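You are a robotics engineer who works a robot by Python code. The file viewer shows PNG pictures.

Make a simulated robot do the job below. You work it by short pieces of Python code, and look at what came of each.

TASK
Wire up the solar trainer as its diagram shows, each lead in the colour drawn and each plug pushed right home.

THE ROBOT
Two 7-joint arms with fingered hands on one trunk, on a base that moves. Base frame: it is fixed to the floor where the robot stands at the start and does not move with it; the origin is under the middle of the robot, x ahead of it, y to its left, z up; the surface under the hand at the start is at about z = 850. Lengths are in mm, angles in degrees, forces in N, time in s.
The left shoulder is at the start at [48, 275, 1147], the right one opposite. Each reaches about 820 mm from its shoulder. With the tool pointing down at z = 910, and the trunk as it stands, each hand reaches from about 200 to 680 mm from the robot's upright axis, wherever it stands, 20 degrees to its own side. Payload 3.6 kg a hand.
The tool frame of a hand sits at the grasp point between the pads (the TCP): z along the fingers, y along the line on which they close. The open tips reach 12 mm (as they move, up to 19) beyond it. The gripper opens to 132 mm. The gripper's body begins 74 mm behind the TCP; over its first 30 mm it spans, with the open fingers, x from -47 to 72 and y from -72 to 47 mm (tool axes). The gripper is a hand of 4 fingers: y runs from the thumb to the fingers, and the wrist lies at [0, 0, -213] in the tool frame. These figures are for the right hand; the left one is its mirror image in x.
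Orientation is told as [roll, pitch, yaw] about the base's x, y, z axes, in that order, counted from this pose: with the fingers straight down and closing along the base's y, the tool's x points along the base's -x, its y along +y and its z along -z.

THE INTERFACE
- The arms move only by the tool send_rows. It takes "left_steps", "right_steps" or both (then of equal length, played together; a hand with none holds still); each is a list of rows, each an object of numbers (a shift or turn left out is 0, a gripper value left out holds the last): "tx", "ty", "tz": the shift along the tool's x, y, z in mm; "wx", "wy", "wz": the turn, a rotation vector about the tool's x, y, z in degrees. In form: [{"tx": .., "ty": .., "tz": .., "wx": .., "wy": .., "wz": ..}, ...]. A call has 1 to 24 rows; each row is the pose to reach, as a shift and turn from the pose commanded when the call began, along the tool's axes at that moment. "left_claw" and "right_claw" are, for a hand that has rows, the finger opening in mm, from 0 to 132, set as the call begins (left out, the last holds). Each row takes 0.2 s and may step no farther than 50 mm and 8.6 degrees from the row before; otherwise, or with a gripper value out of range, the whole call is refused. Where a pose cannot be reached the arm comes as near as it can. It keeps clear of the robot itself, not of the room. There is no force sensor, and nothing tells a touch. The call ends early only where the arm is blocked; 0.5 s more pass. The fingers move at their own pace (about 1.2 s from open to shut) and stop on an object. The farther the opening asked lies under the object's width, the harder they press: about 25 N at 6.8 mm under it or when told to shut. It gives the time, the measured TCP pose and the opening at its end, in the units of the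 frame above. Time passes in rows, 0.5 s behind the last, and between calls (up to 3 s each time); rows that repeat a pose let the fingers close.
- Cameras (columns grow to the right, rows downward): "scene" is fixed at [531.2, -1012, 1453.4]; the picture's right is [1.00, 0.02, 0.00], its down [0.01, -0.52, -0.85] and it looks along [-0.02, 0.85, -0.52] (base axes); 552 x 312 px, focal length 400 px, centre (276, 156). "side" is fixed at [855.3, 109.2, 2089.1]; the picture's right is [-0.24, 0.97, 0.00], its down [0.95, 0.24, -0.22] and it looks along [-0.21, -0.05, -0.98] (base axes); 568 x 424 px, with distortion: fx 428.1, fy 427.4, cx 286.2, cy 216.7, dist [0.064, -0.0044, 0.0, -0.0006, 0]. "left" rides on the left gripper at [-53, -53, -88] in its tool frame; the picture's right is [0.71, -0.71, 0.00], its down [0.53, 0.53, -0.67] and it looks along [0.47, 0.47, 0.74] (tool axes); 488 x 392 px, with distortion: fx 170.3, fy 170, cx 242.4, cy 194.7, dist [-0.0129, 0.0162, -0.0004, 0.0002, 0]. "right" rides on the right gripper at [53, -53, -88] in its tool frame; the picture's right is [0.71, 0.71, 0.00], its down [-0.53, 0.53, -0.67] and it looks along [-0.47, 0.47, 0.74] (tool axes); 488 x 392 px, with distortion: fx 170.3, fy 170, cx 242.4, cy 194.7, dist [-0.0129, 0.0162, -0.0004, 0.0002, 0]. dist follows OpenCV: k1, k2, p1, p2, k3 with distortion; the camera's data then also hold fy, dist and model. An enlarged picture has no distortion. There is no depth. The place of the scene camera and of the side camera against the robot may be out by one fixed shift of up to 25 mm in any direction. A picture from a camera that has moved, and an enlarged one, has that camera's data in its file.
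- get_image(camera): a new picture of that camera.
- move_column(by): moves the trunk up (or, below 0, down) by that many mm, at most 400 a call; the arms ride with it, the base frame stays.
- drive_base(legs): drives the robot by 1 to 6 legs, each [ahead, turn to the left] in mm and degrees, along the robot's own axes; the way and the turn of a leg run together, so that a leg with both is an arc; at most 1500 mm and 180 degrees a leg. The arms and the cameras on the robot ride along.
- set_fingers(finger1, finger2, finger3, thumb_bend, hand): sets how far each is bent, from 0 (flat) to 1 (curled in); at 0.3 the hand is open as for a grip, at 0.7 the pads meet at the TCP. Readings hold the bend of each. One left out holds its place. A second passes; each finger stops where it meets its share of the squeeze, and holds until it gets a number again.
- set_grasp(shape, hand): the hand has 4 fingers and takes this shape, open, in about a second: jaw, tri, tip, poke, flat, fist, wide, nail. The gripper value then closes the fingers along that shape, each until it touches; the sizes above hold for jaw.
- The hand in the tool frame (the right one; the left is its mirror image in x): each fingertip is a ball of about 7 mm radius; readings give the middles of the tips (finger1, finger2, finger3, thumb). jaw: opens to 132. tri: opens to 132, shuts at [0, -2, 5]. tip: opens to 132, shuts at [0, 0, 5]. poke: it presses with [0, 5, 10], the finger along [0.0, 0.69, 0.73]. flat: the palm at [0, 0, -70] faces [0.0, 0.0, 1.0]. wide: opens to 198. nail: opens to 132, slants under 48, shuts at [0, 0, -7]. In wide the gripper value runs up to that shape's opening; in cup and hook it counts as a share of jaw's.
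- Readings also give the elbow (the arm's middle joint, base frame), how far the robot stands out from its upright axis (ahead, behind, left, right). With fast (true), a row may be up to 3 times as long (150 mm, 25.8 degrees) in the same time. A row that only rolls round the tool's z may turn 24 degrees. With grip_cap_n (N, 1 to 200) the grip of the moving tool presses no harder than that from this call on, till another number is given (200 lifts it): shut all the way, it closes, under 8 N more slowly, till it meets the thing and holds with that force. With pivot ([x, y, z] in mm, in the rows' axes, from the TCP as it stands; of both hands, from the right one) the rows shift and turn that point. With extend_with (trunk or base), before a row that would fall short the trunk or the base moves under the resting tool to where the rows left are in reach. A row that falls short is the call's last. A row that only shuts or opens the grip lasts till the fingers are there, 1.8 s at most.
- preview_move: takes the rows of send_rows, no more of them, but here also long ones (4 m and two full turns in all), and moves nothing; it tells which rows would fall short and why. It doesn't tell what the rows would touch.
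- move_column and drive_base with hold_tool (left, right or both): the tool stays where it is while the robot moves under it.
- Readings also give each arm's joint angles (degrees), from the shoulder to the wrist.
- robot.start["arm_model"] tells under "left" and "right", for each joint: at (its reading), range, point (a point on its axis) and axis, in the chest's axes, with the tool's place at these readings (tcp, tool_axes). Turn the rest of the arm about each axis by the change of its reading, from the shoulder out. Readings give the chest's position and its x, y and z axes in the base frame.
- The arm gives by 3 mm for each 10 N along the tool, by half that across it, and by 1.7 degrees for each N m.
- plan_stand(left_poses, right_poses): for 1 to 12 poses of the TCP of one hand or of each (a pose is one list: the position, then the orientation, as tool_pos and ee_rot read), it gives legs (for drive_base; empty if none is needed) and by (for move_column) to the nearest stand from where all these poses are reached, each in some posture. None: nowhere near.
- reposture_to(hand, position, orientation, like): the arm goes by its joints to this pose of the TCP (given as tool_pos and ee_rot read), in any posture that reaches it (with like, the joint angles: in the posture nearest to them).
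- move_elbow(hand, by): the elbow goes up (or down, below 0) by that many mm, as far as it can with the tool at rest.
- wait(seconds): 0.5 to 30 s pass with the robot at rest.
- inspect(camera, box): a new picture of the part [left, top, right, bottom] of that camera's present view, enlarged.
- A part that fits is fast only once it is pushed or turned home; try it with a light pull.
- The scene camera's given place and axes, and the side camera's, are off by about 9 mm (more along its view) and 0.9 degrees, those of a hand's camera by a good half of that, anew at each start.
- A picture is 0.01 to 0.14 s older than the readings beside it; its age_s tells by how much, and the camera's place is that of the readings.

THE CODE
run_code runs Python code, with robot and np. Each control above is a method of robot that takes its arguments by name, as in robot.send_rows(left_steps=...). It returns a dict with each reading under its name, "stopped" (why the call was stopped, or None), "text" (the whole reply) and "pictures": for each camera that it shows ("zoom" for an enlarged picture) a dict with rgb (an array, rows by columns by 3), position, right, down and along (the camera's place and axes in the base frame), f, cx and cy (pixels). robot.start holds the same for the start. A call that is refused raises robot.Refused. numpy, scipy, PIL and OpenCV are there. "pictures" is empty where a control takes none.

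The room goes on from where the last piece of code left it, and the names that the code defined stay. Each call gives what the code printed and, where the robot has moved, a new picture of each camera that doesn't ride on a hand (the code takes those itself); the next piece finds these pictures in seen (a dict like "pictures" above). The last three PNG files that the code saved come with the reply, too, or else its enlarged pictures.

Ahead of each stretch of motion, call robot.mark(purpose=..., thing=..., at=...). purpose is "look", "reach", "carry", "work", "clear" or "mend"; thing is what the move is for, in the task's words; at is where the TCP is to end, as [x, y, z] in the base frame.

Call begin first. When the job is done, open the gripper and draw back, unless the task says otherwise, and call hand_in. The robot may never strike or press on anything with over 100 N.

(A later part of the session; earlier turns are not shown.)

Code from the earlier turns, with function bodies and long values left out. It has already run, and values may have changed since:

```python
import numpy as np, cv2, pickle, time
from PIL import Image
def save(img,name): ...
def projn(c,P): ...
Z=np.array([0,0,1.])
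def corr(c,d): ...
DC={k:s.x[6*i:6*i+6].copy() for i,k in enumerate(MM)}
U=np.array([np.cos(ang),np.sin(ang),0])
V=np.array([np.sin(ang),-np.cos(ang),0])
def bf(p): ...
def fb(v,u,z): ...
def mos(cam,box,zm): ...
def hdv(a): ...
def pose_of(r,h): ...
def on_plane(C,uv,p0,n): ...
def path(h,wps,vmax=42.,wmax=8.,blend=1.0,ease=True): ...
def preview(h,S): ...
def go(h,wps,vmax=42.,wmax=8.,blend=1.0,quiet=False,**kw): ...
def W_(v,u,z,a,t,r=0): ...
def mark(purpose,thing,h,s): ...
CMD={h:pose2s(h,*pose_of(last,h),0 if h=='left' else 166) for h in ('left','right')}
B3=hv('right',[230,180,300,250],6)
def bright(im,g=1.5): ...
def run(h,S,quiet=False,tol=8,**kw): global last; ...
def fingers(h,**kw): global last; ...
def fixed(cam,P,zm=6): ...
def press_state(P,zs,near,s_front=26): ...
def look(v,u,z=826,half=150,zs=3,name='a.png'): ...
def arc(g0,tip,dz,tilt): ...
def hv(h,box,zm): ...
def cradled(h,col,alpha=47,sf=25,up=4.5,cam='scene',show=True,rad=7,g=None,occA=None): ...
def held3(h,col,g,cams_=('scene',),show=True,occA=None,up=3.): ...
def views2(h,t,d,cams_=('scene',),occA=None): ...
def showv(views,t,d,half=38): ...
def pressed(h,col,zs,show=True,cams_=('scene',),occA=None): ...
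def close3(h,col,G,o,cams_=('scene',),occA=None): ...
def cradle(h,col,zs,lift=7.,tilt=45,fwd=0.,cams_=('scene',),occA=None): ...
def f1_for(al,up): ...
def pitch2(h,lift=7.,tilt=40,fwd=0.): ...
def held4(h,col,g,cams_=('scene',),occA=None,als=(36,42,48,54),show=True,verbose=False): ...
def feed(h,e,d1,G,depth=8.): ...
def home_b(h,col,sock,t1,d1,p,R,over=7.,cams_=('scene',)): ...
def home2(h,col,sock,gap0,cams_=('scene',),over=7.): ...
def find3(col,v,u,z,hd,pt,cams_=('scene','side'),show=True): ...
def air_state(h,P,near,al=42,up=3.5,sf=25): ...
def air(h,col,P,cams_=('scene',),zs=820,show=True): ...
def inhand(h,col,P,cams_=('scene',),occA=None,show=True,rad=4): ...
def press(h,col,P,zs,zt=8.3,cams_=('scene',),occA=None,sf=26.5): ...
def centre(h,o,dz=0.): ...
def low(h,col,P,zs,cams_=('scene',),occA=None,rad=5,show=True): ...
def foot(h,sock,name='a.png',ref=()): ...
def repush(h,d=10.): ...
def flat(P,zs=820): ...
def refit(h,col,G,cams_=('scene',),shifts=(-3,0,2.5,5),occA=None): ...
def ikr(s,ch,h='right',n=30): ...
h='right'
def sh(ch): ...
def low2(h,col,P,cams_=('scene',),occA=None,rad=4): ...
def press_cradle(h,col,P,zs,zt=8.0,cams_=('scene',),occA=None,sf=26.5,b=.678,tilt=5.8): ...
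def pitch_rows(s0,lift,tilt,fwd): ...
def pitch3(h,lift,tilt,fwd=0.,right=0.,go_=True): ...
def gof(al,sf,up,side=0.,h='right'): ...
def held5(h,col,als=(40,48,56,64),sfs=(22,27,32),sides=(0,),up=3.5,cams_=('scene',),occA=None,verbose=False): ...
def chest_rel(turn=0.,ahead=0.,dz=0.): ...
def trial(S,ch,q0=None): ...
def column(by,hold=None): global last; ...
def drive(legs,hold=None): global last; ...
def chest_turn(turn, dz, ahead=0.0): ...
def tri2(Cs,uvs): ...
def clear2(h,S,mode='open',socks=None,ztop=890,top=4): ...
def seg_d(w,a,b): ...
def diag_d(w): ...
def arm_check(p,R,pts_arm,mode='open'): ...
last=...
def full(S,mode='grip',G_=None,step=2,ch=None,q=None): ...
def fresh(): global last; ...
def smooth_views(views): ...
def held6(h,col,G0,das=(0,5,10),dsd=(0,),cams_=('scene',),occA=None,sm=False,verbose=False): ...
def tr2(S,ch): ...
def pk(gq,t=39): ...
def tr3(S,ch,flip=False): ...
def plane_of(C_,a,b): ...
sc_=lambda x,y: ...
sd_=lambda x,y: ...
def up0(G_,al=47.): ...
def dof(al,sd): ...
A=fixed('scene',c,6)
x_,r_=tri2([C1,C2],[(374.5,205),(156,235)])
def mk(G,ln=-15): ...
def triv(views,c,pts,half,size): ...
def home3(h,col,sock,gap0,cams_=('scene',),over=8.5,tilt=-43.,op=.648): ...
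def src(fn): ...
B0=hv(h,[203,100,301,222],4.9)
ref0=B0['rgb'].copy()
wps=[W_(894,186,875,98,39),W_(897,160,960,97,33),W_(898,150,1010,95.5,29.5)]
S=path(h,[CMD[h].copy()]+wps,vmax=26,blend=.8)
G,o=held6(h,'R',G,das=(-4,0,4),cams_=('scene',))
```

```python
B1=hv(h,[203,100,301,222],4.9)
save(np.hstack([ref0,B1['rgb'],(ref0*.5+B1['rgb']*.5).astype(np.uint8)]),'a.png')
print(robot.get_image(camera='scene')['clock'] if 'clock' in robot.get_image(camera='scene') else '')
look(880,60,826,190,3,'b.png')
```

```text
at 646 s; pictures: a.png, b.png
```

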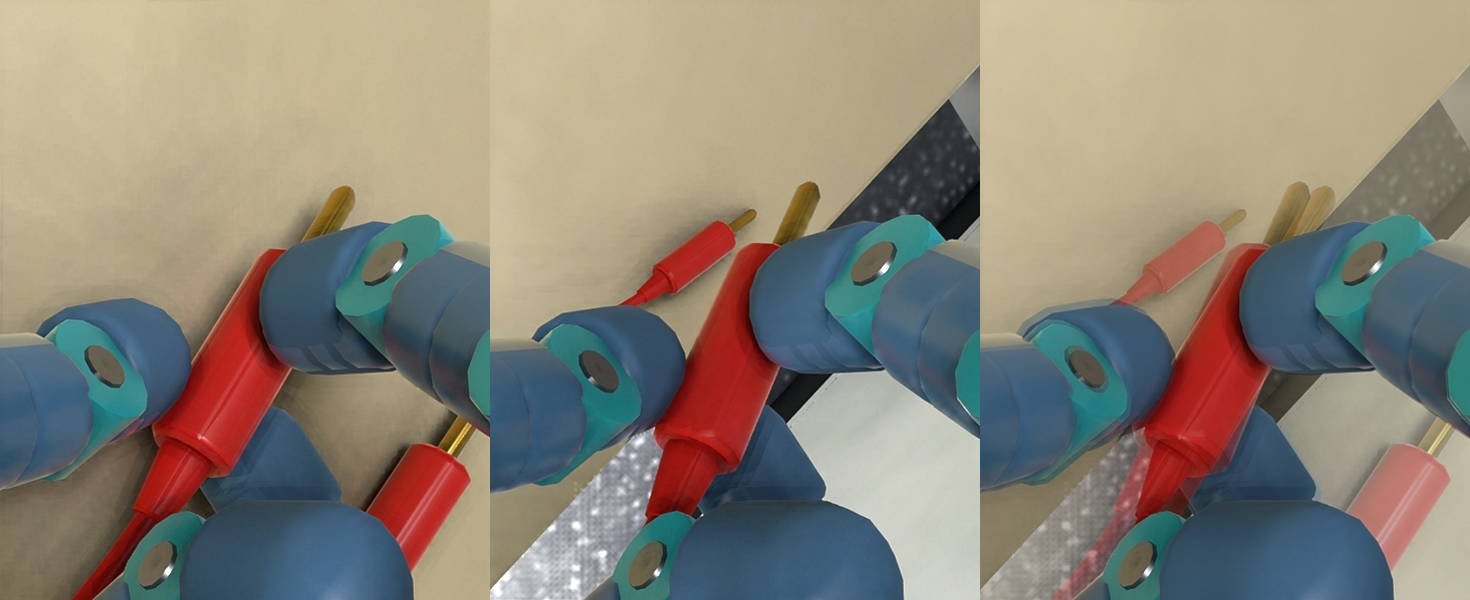

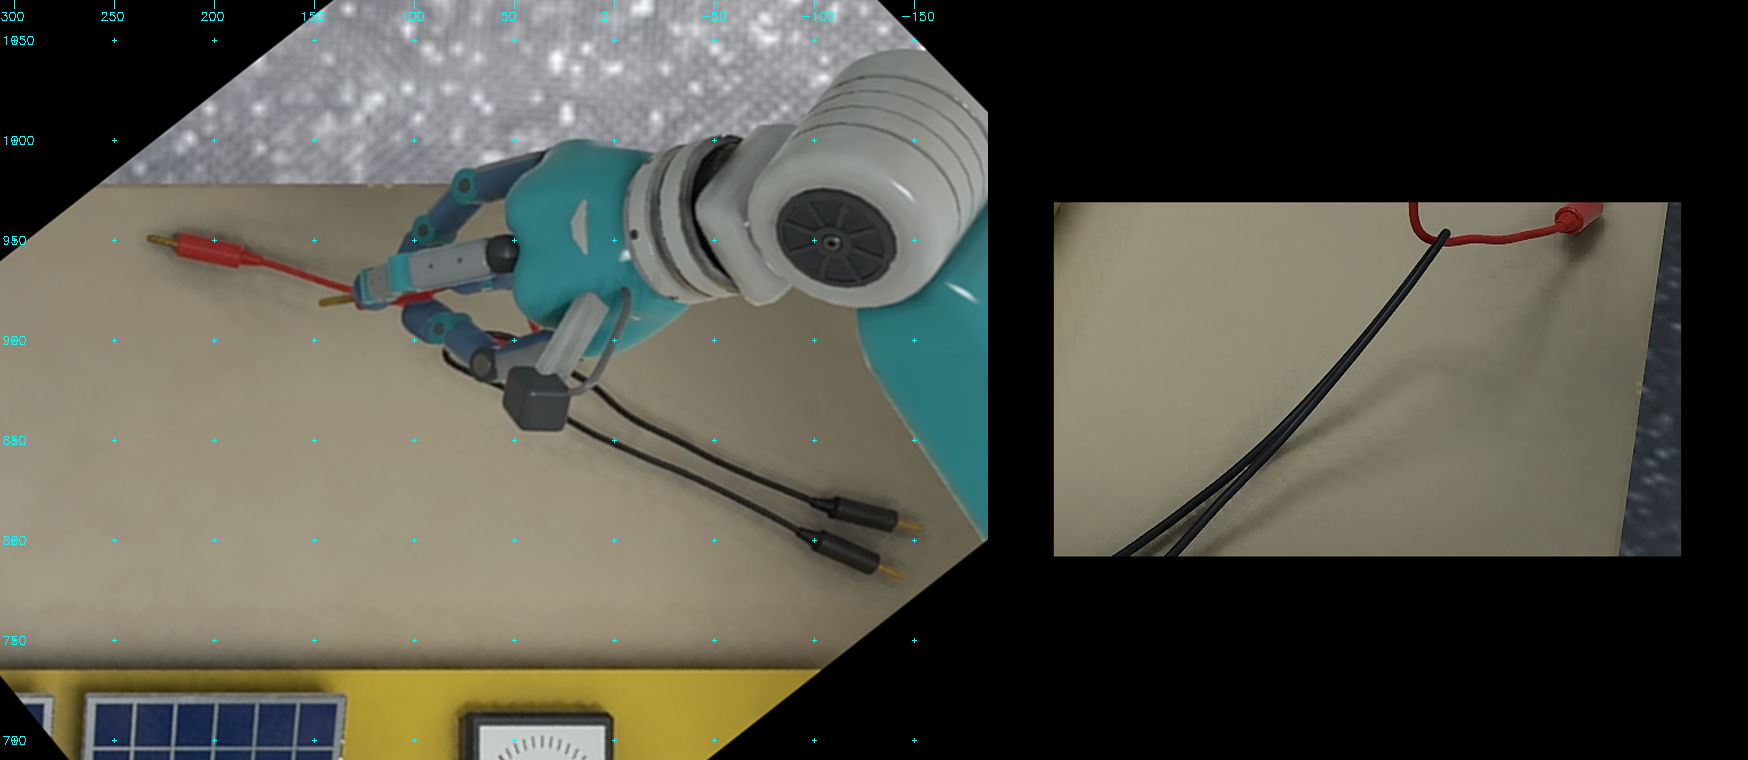

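```python
B2=hv(h,[203,100,301,222],4.9)
d_=np.abs(B2['rgb'].astype(int)-B1['rgb'].astype(int)).sum(2)
save(np.hstack([B2['rgb'],np.repeat(np.clip(d_*2,0,255)[...,None],3,2).astype(np.uint8)]),'a.png')
```

```text
at 649 s; pictures: a.png
```

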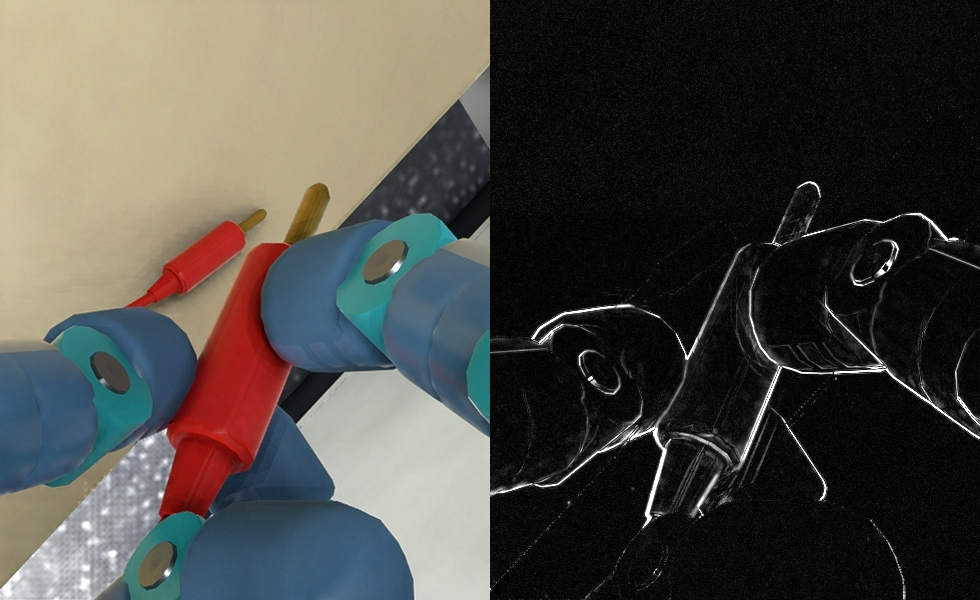

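```python
r_=robot.get_image(camera=h); ft=np.array(r_[h+'_fingertips']); sep=ft[1,1]-ft[3,1]; print('sep',sep,ft.tolist())
if sep>17.4:
    go(h,[W_(895,140,1090,92,25),W_(885,135,1182,88,20),W_(866,215,1188,86,20),W_(858,240,1186,85,20)],vmax=28,blend=.7)
else:
    mark('mend','red lead (ammeter + to panel B +)',h,W_(870,200,838,100,40))
    go(h,[W_(885,170,930,98,35),W_(872,196,850,100,40),W_(870,200,838,100,41)],vmax=32,blend=.8)
ft=np.array(last[h+'_fingertips']); print('sep',ft[1,1]-ft[3,1])
A=robot.inspect(camera='scene',box=[330,60,490,290])['pictures']['zoom']
B3=hv(h,[203,100,301,222],4.9)
save(bright(A['rgb'],1.3),'b.png'); save(B3['rgb'],'a.png')
```

```text
Traceback (most recent call last):
  File "code346", line 1, in <module>
    r_=robot.get_image(camera=h); ft=np.array(r_[h+'_fingertips']); sep=ft[1,1]-ft[3,1]; print('sep',sep,ft.tolist())
                                              ~~^^^^^^^^^^^^^^^^^
KeyError: 'right_fingertips'
at 653 s; pictures: none, as the robot has not moved
```

```python
last=robot.wait(seconds=.5); ft=np.array(last[h+'_fingertips']); sep=ft[1,1]-ft[3,1]; print('sep',sep,ft.tolist())
if sep>17.4:
    go(h,[W_(895,140,1090,92,25),W_(885,135,1182,88,20),W_(866,215,1188,86,20),W_(858,240,1186,85,20)],vmax=28,blend=.7)
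else:
    mark('mend','red lead (ammeter + to panel B +)',h,W_(870,200,838,100,40))
    go(h,[W_(885,170,930,98,35),W_(872,196,850,100,40),W_(870,200,838,100,41)],vmax=32,blend=.8)
ft=np.array(last[h+'_fingertips']); print('sep',ft[1,1]-ft[3,1])
A=robot.inspect(camera='scene',box=[330,60,490,290])['pictures']['zoom']
B3=hv(h,[203,100,301,222],4.9)
save(bright(A['rgb'],1.3),'b.png'); save(B3['rgb'],'a.png')
```

```text
sep 15.2 [[22.8, -0.3, 6.4], [0.2, 7.7, 5.4], [17.3, 0.1, -38.8], [-0.2, -7.5, 4.4]]
t 654.9 at [871.5 202.1 838.1] [99.8 41.1 -0.2] err [1.5 2.1 0.1] q [ 27  44 -11  54  87 -70  13]
sep 20.3
at 655 s; pictures: scene, side, b.png, a.png
```

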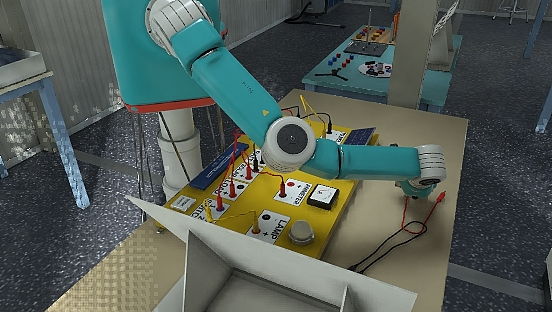

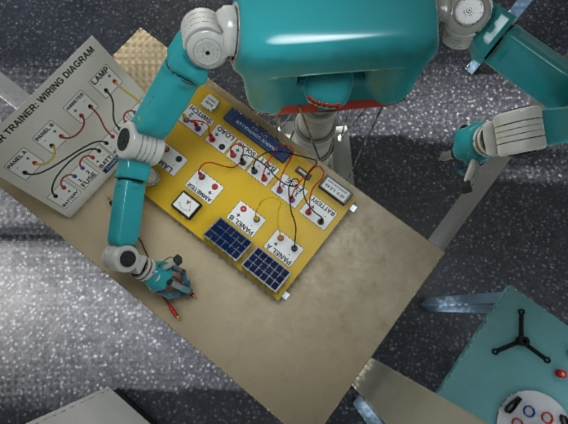

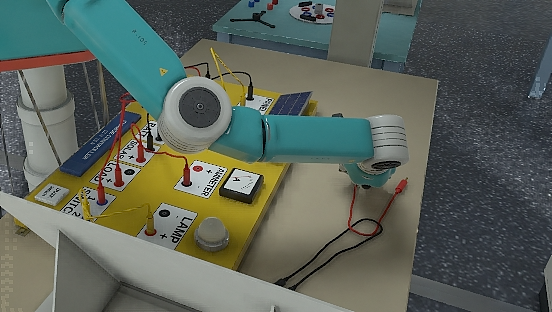

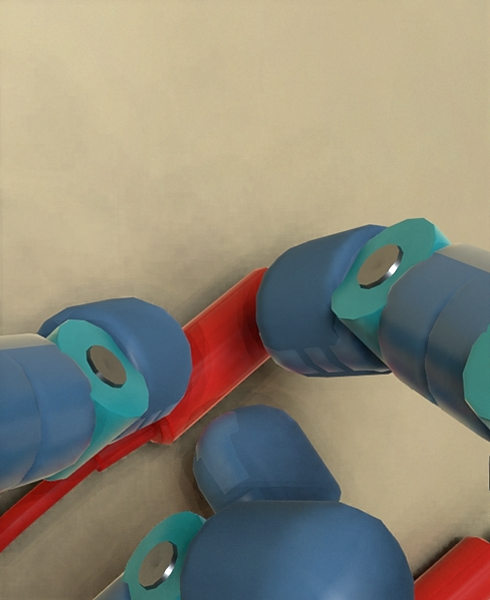

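```python
print(last['text'])
import types
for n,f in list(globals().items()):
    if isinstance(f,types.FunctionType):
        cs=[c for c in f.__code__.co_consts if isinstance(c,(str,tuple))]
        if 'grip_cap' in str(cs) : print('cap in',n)
look(870,90,826,190,3,'b.png')
B=hv(h,[120,40,400,300],2.5); save(B['rgb'],'a.png')
```

```text
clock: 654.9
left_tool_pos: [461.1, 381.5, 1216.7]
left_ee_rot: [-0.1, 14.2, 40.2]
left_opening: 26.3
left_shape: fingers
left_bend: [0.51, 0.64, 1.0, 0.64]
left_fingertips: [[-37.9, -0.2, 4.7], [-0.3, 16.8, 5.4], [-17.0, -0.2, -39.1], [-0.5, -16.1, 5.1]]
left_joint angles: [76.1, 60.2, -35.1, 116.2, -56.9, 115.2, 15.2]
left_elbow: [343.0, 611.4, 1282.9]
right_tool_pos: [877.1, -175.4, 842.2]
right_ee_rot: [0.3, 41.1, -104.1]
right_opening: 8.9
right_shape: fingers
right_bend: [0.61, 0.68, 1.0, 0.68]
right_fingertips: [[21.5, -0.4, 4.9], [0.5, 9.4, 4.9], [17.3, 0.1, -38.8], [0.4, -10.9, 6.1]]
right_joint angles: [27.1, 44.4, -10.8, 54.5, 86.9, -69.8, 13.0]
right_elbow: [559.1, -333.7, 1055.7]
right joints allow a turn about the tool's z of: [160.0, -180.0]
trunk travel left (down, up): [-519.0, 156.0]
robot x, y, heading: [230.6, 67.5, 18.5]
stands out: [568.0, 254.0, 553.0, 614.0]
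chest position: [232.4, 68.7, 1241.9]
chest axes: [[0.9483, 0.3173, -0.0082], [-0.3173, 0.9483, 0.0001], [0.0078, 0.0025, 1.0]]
at 655 s; pictures: b.png, a.png
```

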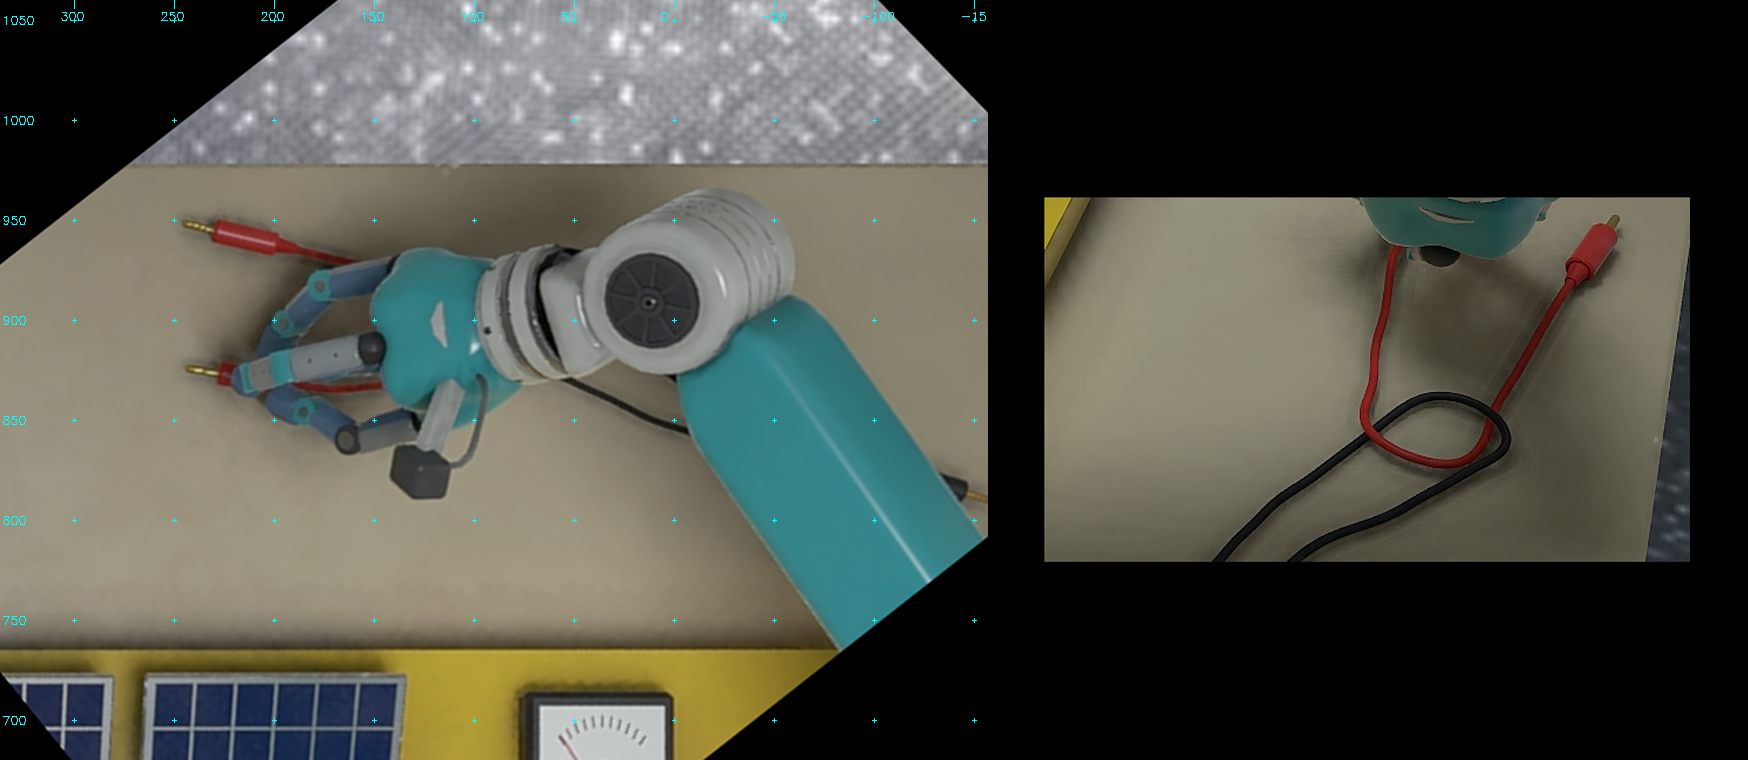

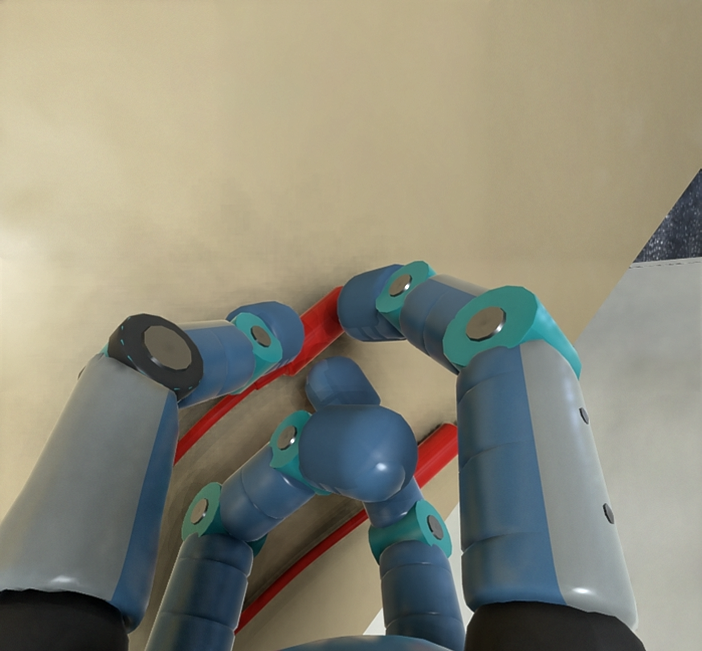

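```python
zs=820
P=flat((fb(875,244,826),hdv(82.5)),zs)
g=press_state(P,zs,90); print(bf(g[:3]),g[3:])
a=g.copy(); a[2]+=15
m=CMD[h]*.55+a*.45; m[2]=a[2]+4
S=path(h,[CMD[h].copy(),m,a],vmax=20,blend=.8); print(len(S)); o_=full(S,'open',None,step=2); print(preview(h,S))
mark('mend','red lead (ammeter + to panel B +)',h,g)
fingers(h,finger1=.512,finger2=.645,thumb_bend=.645)
run(h,S)
P=low(h,'R',P,zs)
```

```text
[869.52 202.36 828.7 ] [82.5  5.   0. ]
7
rows 7 max err 0.0 min margin 35
[870 200 840] [98. 38.] [ 27  45 -13  57  84 -69  18] 0.0 [ 94. 165.] [ 645  -79 1062]
[870 201 846] [92. 25.] [ 30  48 -21  65  73 -70  39] 0.0 [108. 172.] [ 655  -80 1077]
[870 202 845] [86. 13.] [ 36  48 -29  65  65 -76  54] 0.0 [124. 201.] [ 668  -56 1092]
[870 202 844] [82.  5.] [ 42  47 -36  61  63 -80  60] 0.0 [136. 228.] [ 676  -30 1103]
[870 202 844] [82.  5.] [ 42  47 -36  61  63 -80  60] 0.0 [136. 228.] [ 676  -30 1103]
min loop/diag [ 94. 165.] [(16.4, 'table', 0, 'c5'), (88.7, 'board', 4, 'c9'), (96.1, 'pan2', 3, 'c9')]
every row is in reach
t 655.8 f1 r 36.9 z 5.2 | f2 17.6 z 4.6 | th -17.2 z 4.8 [0.51, 0.64, 1.0, 0.64]
t 657.6 at [869.  202.8 844.5] [82.4  5.1  0.1] err [-0.5  0.4  0.8] q [ 40  45 -30  61  58 -83  60]
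low [(0.45, 0.57, 0.3)] moved [1.2 0.2 0.1] t 657.6 al 5.3 side -1.2 sf 26.0 up -17.8 y 2.3 sep 34.6 r1 37.9
   pin y at finger 1: 1.8
at 658 s; pictures: scene, side, a.png
```

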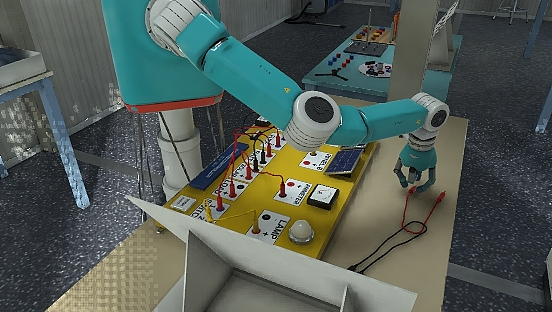

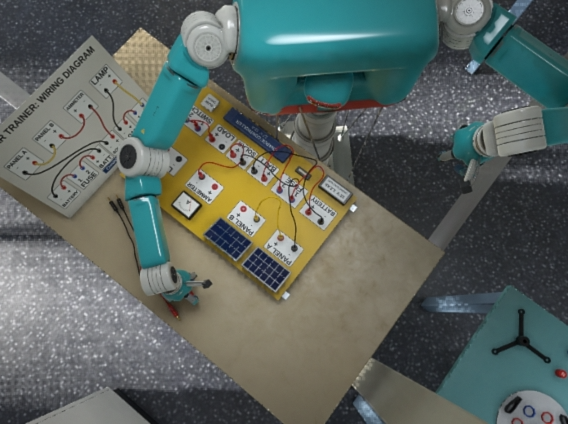

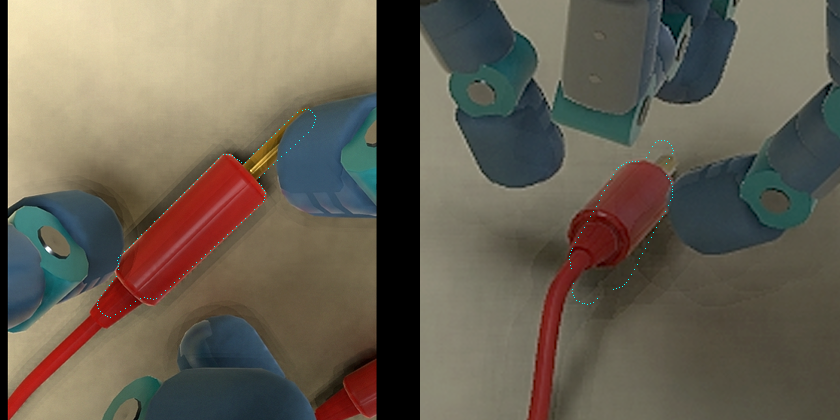

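```python
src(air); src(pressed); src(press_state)
P3=air(h,'R',P)
print(bf(P3[0]),np.degrees(np.arcsin(P3[1][2])),np.degrees(np.arctan2(P3[1]@U,P3[1]@V)))
```

```text
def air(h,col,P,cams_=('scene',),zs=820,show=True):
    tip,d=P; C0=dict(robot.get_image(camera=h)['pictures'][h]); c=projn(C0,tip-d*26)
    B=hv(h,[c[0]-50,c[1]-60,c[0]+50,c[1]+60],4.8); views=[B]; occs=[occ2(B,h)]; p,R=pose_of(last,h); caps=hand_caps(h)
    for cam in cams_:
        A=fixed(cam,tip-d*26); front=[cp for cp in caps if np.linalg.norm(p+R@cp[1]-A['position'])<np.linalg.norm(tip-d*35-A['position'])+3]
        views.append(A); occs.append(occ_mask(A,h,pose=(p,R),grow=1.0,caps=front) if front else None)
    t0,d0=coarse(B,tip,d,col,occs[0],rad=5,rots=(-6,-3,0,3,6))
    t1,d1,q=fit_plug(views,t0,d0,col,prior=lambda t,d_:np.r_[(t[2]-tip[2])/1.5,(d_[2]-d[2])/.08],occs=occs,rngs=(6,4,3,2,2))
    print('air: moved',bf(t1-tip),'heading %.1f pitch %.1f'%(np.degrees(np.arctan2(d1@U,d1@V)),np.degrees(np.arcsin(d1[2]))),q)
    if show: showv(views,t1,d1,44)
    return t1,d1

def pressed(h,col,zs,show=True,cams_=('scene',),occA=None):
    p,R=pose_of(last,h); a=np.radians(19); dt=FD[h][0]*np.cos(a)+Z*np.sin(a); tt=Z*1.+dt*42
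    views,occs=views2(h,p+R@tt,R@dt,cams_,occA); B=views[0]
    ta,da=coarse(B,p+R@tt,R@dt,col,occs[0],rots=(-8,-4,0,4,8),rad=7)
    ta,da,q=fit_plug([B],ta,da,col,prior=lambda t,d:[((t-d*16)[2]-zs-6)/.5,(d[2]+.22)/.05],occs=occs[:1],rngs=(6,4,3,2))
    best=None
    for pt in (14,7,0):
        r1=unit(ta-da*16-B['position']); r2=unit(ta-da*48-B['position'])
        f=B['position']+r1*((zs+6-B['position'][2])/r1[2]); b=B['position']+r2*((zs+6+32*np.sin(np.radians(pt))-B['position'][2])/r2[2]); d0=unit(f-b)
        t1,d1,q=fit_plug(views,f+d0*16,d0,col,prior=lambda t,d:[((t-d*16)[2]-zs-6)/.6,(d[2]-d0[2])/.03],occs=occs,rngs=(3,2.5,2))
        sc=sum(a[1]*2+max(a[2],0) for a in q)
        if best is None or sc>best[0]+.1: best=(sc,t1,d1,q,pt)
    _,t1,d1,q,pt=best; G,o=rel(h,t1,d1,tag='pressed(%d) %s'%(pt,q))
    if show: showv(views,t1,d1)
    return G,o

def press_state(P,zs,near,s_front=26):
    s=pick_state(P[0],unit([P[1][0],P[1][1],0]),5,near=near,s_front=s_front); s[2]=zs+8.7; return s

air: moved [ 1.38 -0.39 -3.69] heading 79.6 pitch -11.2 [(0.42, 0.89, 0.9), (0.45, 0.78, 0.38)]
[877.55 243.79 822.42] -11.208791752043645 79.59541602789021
at 658 s; pictures: a.png
```

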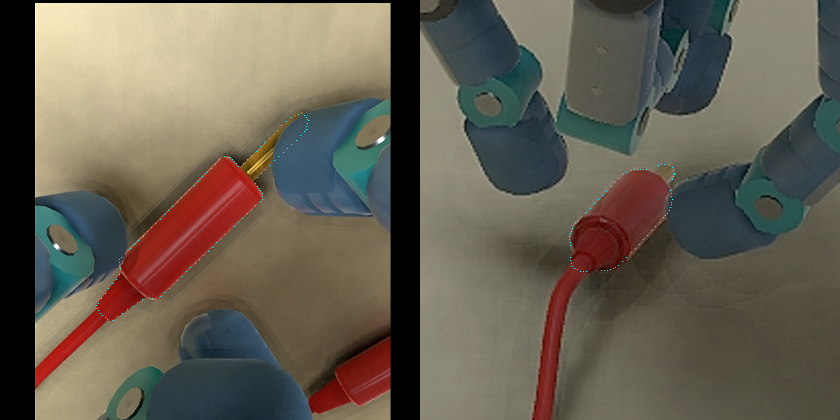

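```python
P=P3
G,o=press_cradle(h,'R',P,zs,zt=8.1,sf=26.0)
```

```text
t 658.5 at [870.1 204.6 828.5] [79.9  5.7 -0. ] err [-0.4  2.5  1.1] q [ 39  44 -30  59  58 -80  61]
t 659.8 f1 r 37.9 z 5.1 | f2 11.5 z 4.7 | th -12.4 z 4.8 [0.51, 0.68, 1.0, 0.67]
pressed(14) [(0.3, 0.91, 0.88), (0.0, 0.09, -1)] t 659.8 al 21.9 side -0.2 sf 26.1 up 4.4 y 0.2 sep 23.9 r1 37.9
at 660 s; pictures: scene, side, a.png
```

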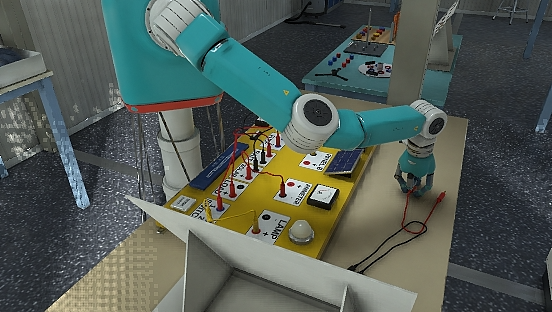

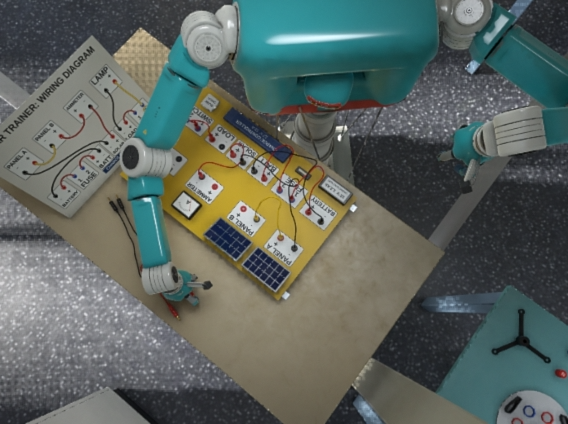

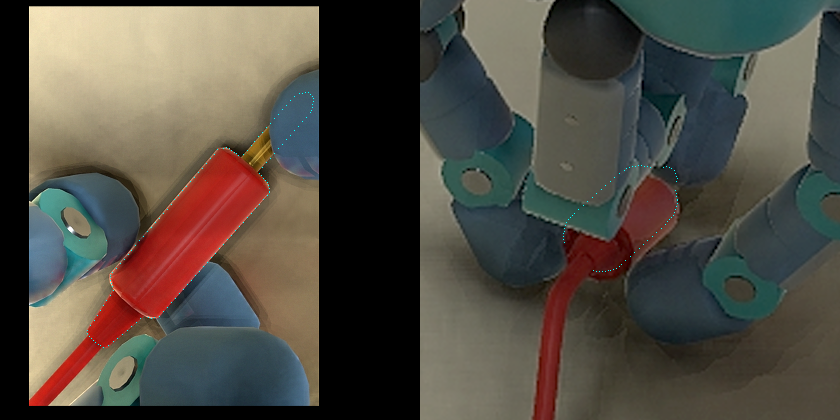

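```python
def pitch2(h,lift=7.,tilt=40,fwd=0.,**kw):
    s0=CMD[h].copy(); D=np.r_[Z*lift+hdv(s0[3])*fwd,0,tilt-s0[4],0]
    kz=[.3,.58,.78,.9,.97,1.]; kt=[.12,.30,.5,.7,.88,1.]
    S=[s0+np.r_[D[:3]*a,D[3:]*b] for a,b in zip(kz,kt)]
    pv=preview(h,S); assert 'every row' in pv, pv
    run(h,S,**kw)
pitch2(h,5,40,grip_cap_n=10)
G,o=held6(h,'R',gof(38,26,3.3),das=(-8,0,8,16),cams_=())
print(up0(G,o['al']), last[h+'_fingertips'])
```

```text
t 661.5 at [871.3 202.9 834. ] [79.8 40.1 -0.3] err [0.8 0.9 1.6] q [ 18  46 -12  71  76 -55  43]
held6 [(0.77, 0.82, 0.5)] t 661.5 al 51.6 side -0.0 sf 25.3 up 5.8 y -0.1 sep 23.9 r1 37.9
4.82 [[37.9, 0.0, 5.1], [0.1, 11.5, 4.7], [17.3, 0.1, -38.8], [-0.1, -12.4, 4.8]]
at 662 s; pictures: scene, side, a.png
```

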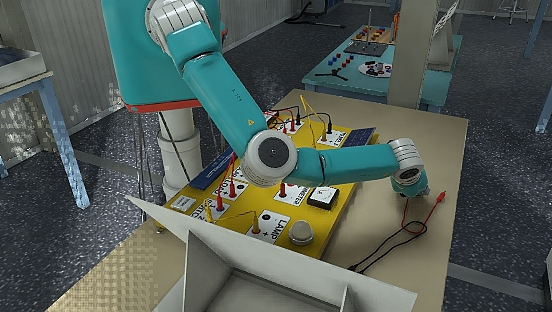

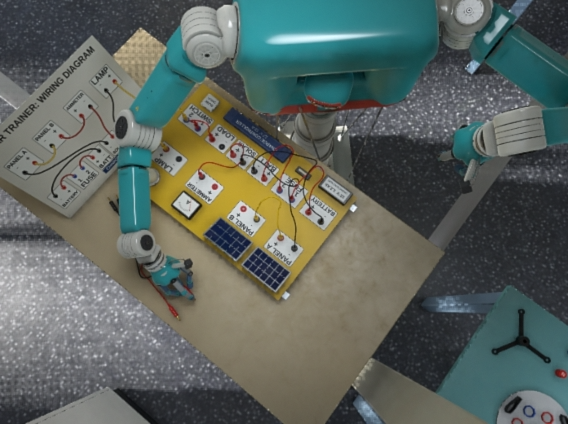

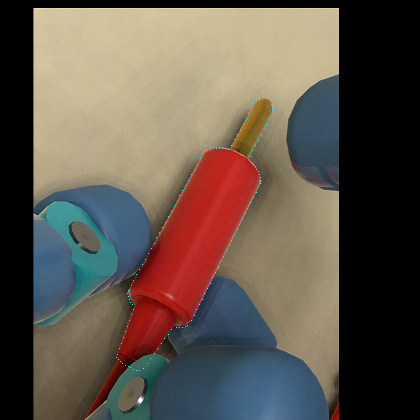

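```python
fingers(h,finger1=.612)
G,o=held6(h,'R',G,das=(-4,0,4),cams_=()); print(up0(G))
i0=np.array(Image.open('a.png'))
fingers(h,finger2=.683,thumb_bend=.683)
G,o=held6(h,'R',G,das=(-4,0,4),cams_=()); print(up0(G))
save(np.hstack([i0,np.array(Image.open('a.png'))]),'a.png')
ref0=hv(h,[203,100,301,222],4.9)['rgb'].copy()
```

```text
t 662.8 f1 r 25.2 z 6.1 | f2 11.5 z 4.7 | th -12.4 z 4.8 [0.59, 0.67, 1.0, 0.67]
held6 [(0.56, 0.61, 0.35)] t 662.8 al 52.6 side 0.3 sf 25.5 up 6.1 y -0.3 sep 23.9 r1 25.2
4.83
t 664.1 f1 r 22.0 z 4.5 | f2 11.0 z 5.8 | th -8.8 z 5.4 [0.61, 0.67, 1.0, 0.68]
held6 [(0.63, 0.53, 0.37)] t 664.1 al 55.9 side -1.2 sf 24.6 up 6.9 y -1.0 sep 19.8 r1 22.0
7.02
at 664 s; pictures: scene, side, a.png
```

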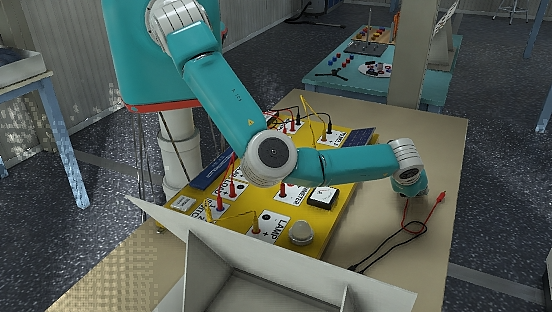

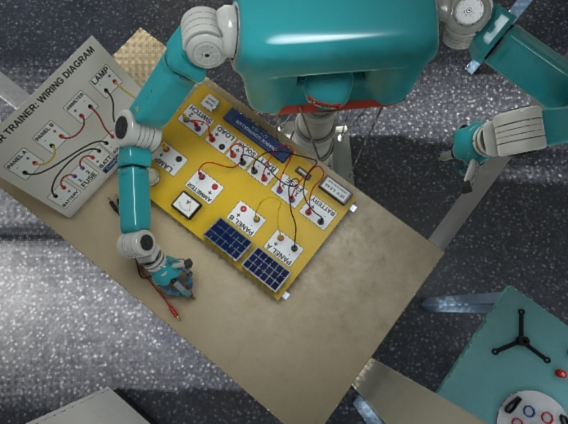

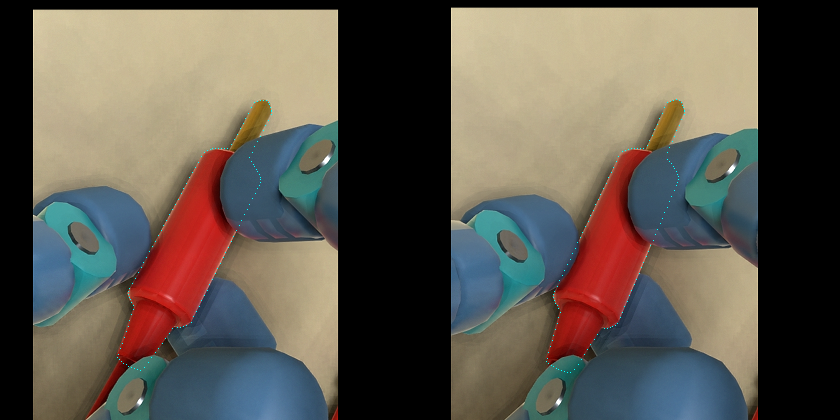

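```python
fingers(h,finger1=.585,finger2=.671,thumb_bend=.671)
G,o=held6(h,'R',gof(50,25,3.5),das=(-8,0,8),cams_=()); print(up0(G),up0(G,o['al']))
```

```text
t 665.4 f1 r 25.9 z 6.3 | f2 11.3 z 4.7 | th -11.2 z 4.4 [0.58, 0.67, 1.0, 0.67]
held6 [(0.63, 0.58, 0.76)] t 665.4 al 55.9 side 0.6 sf 27.8 up 1.7 y -0.7 sep 22.5 r1 25.9
0.66 0.66
at 665 s; pictures: scene, side, a.png
```

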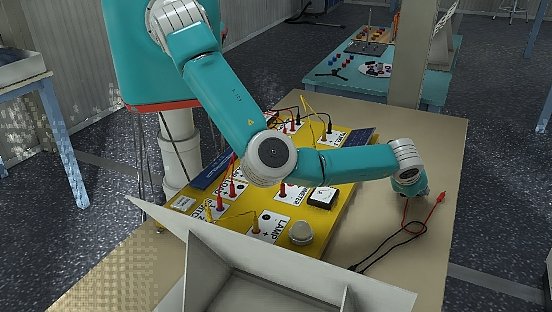

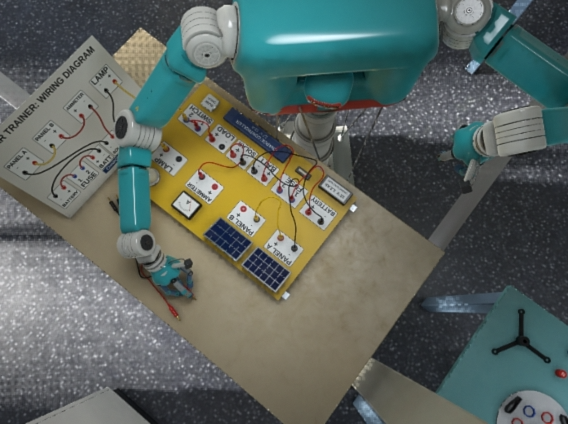

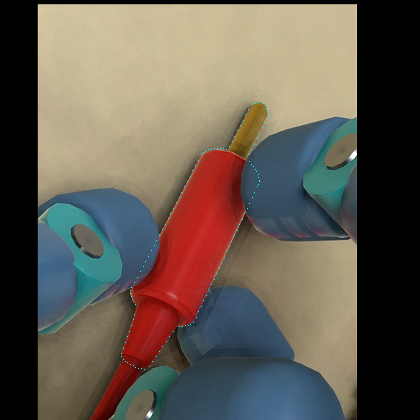

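```python
fingers(h,finger1=.612)
G,o=held6(h,'R',G,das=(-4,0,4),cams_=()); print(up0(G),up0(G,o['al']))
ref0=hv(h,[203,100,301,222],4.9)['rgb'].copy()
p,R=pose_of(last,h); print(bf(p+R@G[0]))
```

```text
t 666.3 f1 r 21.6 z 4.3 | f2 10.2 z 6.3 | th -12.0 z 4.1 [0.61, 0.67, 1.0, 0.65]
held6 [(0.49, 0.6, 0.65)] t 666.3 al 59.9 side -2.0 sf 26.2 up 3.5 y -1.0 sep 22.2 r1 21.6
-0.0 -0.0
[874.99 243.07 822.82]
at 666 s; pictures: scene, side, a.png
```

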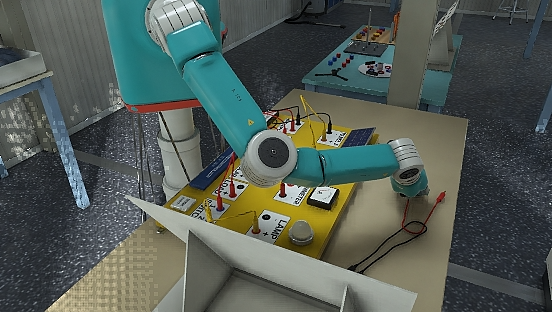

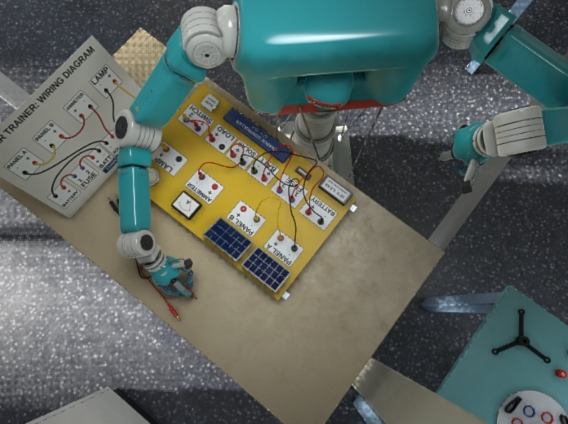

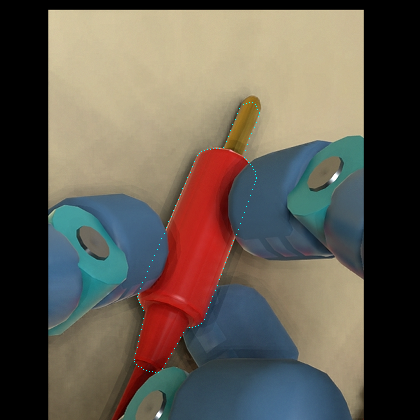

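```python
def sepr():
    ft=np.array(last[h+'_fingertips']); print('t',last['clock'],'sep %.1f mid %.1f'%(ft[1,1]-ft[3,1],(ft[1,1]+ft[3,1])/2),ft[[0,1,3]].tolist()); return ft[1,1]-ft[3,1]
mark('carry','red lead (ammeter + to panel B +)',h,W_(858,240,1186,85,20))
go(h,[W_(874,192,875,81,39),W_(880,168,950,83,34)],vmax=26,blend=.8)
sp=sepr()
B3=hv(h,[203,100,301,222],4.9)['rgb']
if 20.5<sp<23.6:
    go(h,[W_(886,145,1080,86,26),W_(885,135,1182,87,20),W_(866,215,1188,86,20),W_(858,240,1186,85,20)],vmax=28,blend=.7)
    sepr()
A=robot.inspect(camera='scene',box=[350,100,480,290])['pictures']['zoom']
B4=hv(h,[203,100,301,222],4.9)['rgb']
save(bright(A['rgb'],1.3),'b.png'); save(np.hstack([ref0,B3,B4]),'a.png')
```

```text
t 668.0 at [880.6 169.3 948.4] [83.3 33.9 -0. ] err [ 0.6  1.3 -1.6] q [ 21  59  -9  82  80 -71  52]
t 668.0 sep 22.2 mid -0.9 [[21.6, -0.2, 4.3], [0.2, 10.2, 6.3], [-0.6, -12.0, 4.1]]
t 671.3 at [ 856.9  241.4 1187.3] [85.3 19.9  0.2] err [-1.1  1.4  1.3] q [  65   62  -25   76   83 -104   71]
t 671.3 sep 22.2 mid -0.9 [[21.6, -0.2, 4.3], [0.2, 10.2, 6.3], [-0.6, -12.0, 4.1]]
at 672 s; pictures: scene, side, b.png, a.png
```

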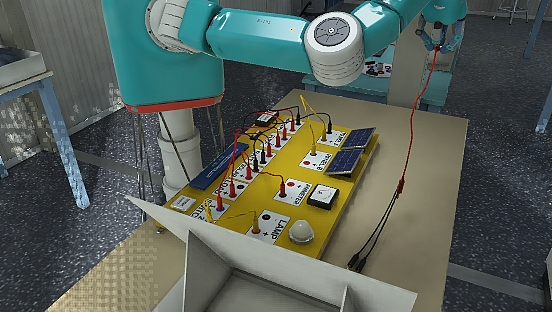

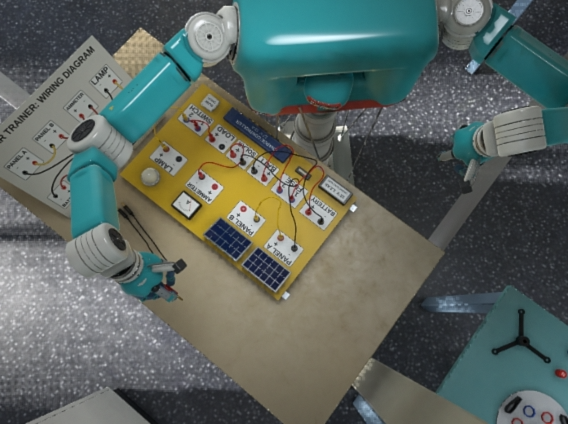

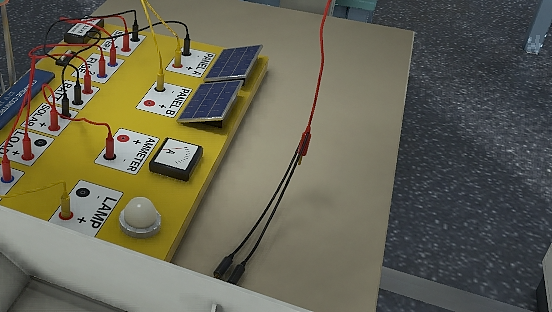

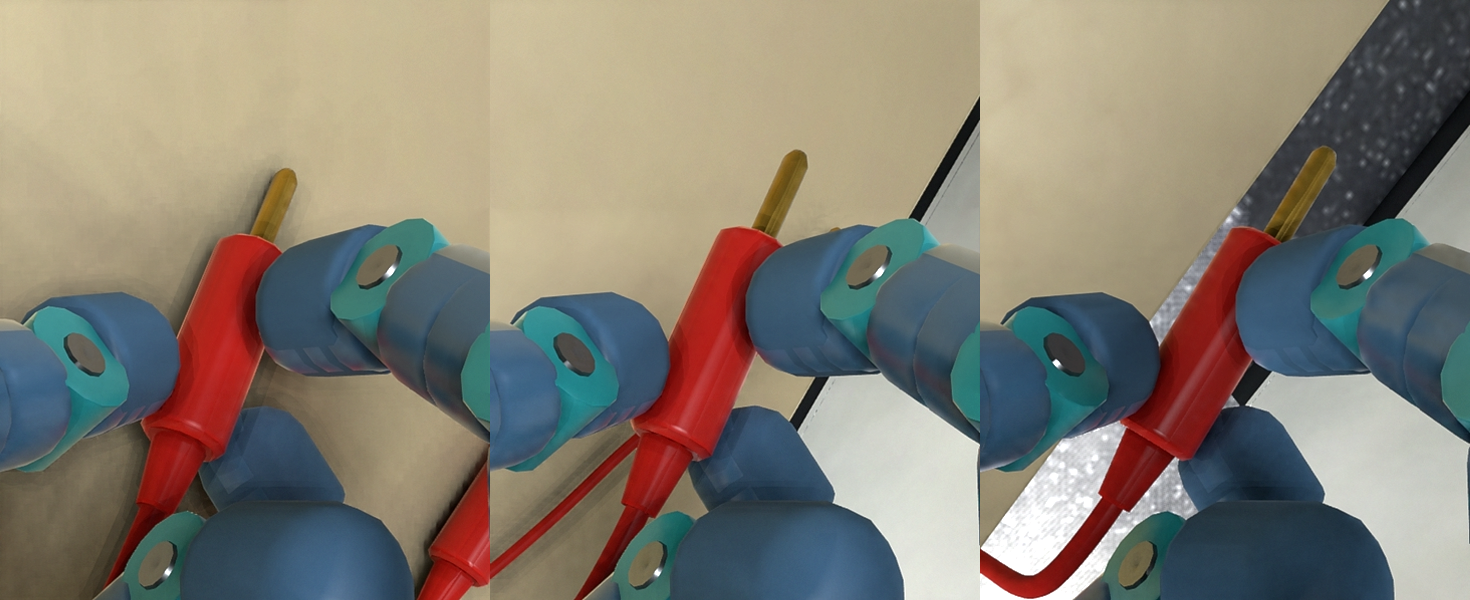

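```python
A=robot.inspect(camera='scene',box=[355,160,447,212])['pictures']['zoom']
save(bright(cv2.resize(A['rgb'],None,fx=2,fy=2,interpolation=cv2.INTER_CUBIC),1.6),'a.png')
A2=robot.inspect(camera='side',box=[100,195,215,310])['pictures']['zoom']
save(bright(A2['rgb'],1.2),'b.png')
```

```text
at 672 s; pictures: a.png, b.png
```

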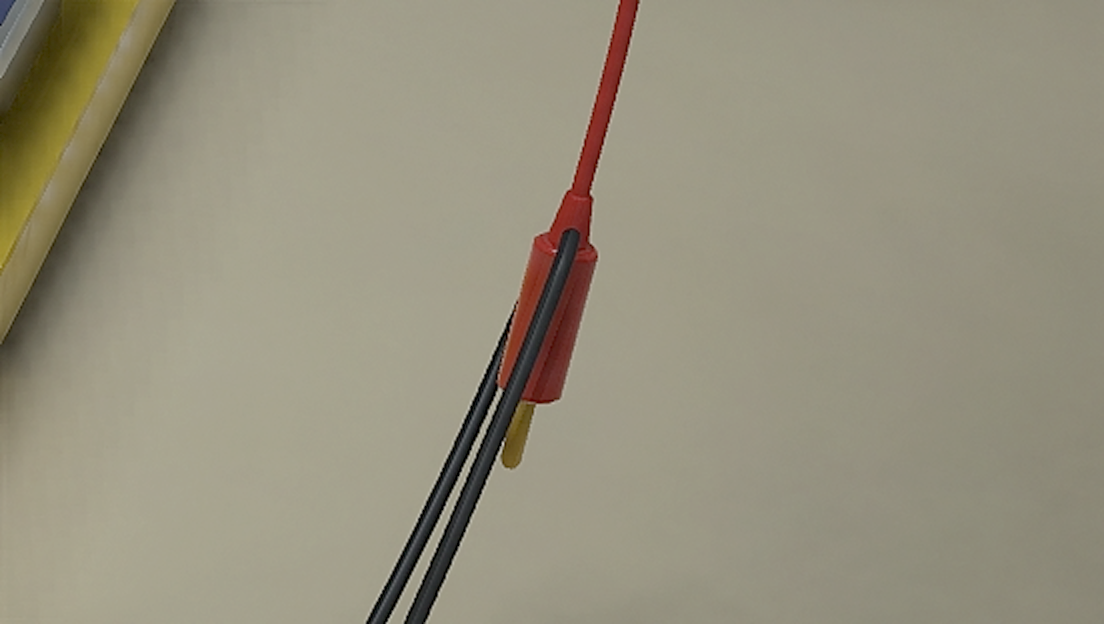

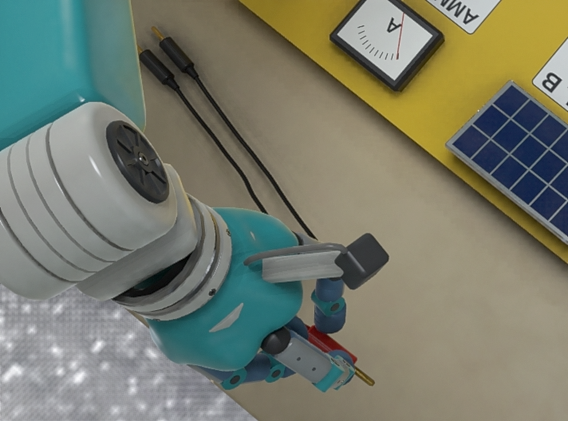

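```python
Cs_=corr(robot.start['pictures']['scene'],DC['scene'])
Pq=on_plane(Cs_,np.array([355+570/12,160+240/12]),fb(850,165,900),U); print(bf(Pq))
ims=[]
for cam in ('right','left'):
    C0=dict(robot.get_image(camera=cam)['pictures'][cam]); c=projn(C0,Pq); print(cam,c)
    im=C0['rgb'].copy(); cv2.circle(im,(int(c[0]),int(c[1])),12,(0,255,255),1); ims.append(im)
save(np.hstack(ims),'a.png')
```

```text
[846.6  165.   882.44]
right [187.41 155.79]
left [ 1963.62 -1918.1 ]
at 672 s; pictures: a.png
```

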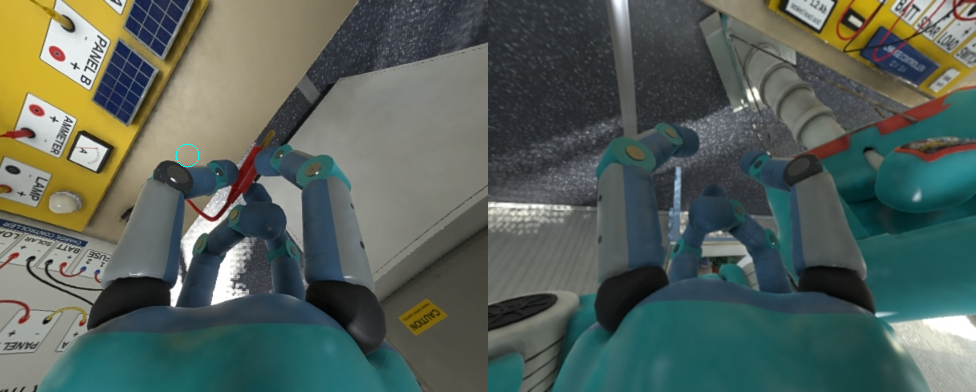

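```python
print(bf(Cs_['position']))
for u_ in (100,120,140,160):
    sh=on_plane(Cs_,np.array([355+566/12,160+246/12]),fb(850,u_,900),U); tp=on_plane(Cs_,np.array([355+511/12,160+468/12]),fb(850,u_,900),U)
    print(u_,bf(sh).round(),bf(tp).round(),np.linalg.norm(sh-CMD[h][:3]).round())
look(850,40,826,190,3,'b.png')
G,o=held6(h,'R',gof(46,27,1.5),das=(-6,0,6),cams_=()); print(up0(G))
```

```text
[ 909.22 -684.01 1448.44]
100 [851. 100. 924.] [849. 100. 871.] 297.0
120 [849. 120. 911.] [847. 120. 856.] 300.0
140 [848. 140. 898.] [846. 140. 842.] 306.0
160 [846. 160. 884.] [844. 160. 827.] 313.0
held6 [(0.75, 0.57, 0.99)] t 671.3 al 39.3 side -2.4 sf 27.8 up 0.8 y -0.0 sep 22.2 r1 21.6
-1.34
at 672 s; pictures: b.png, a.png
```

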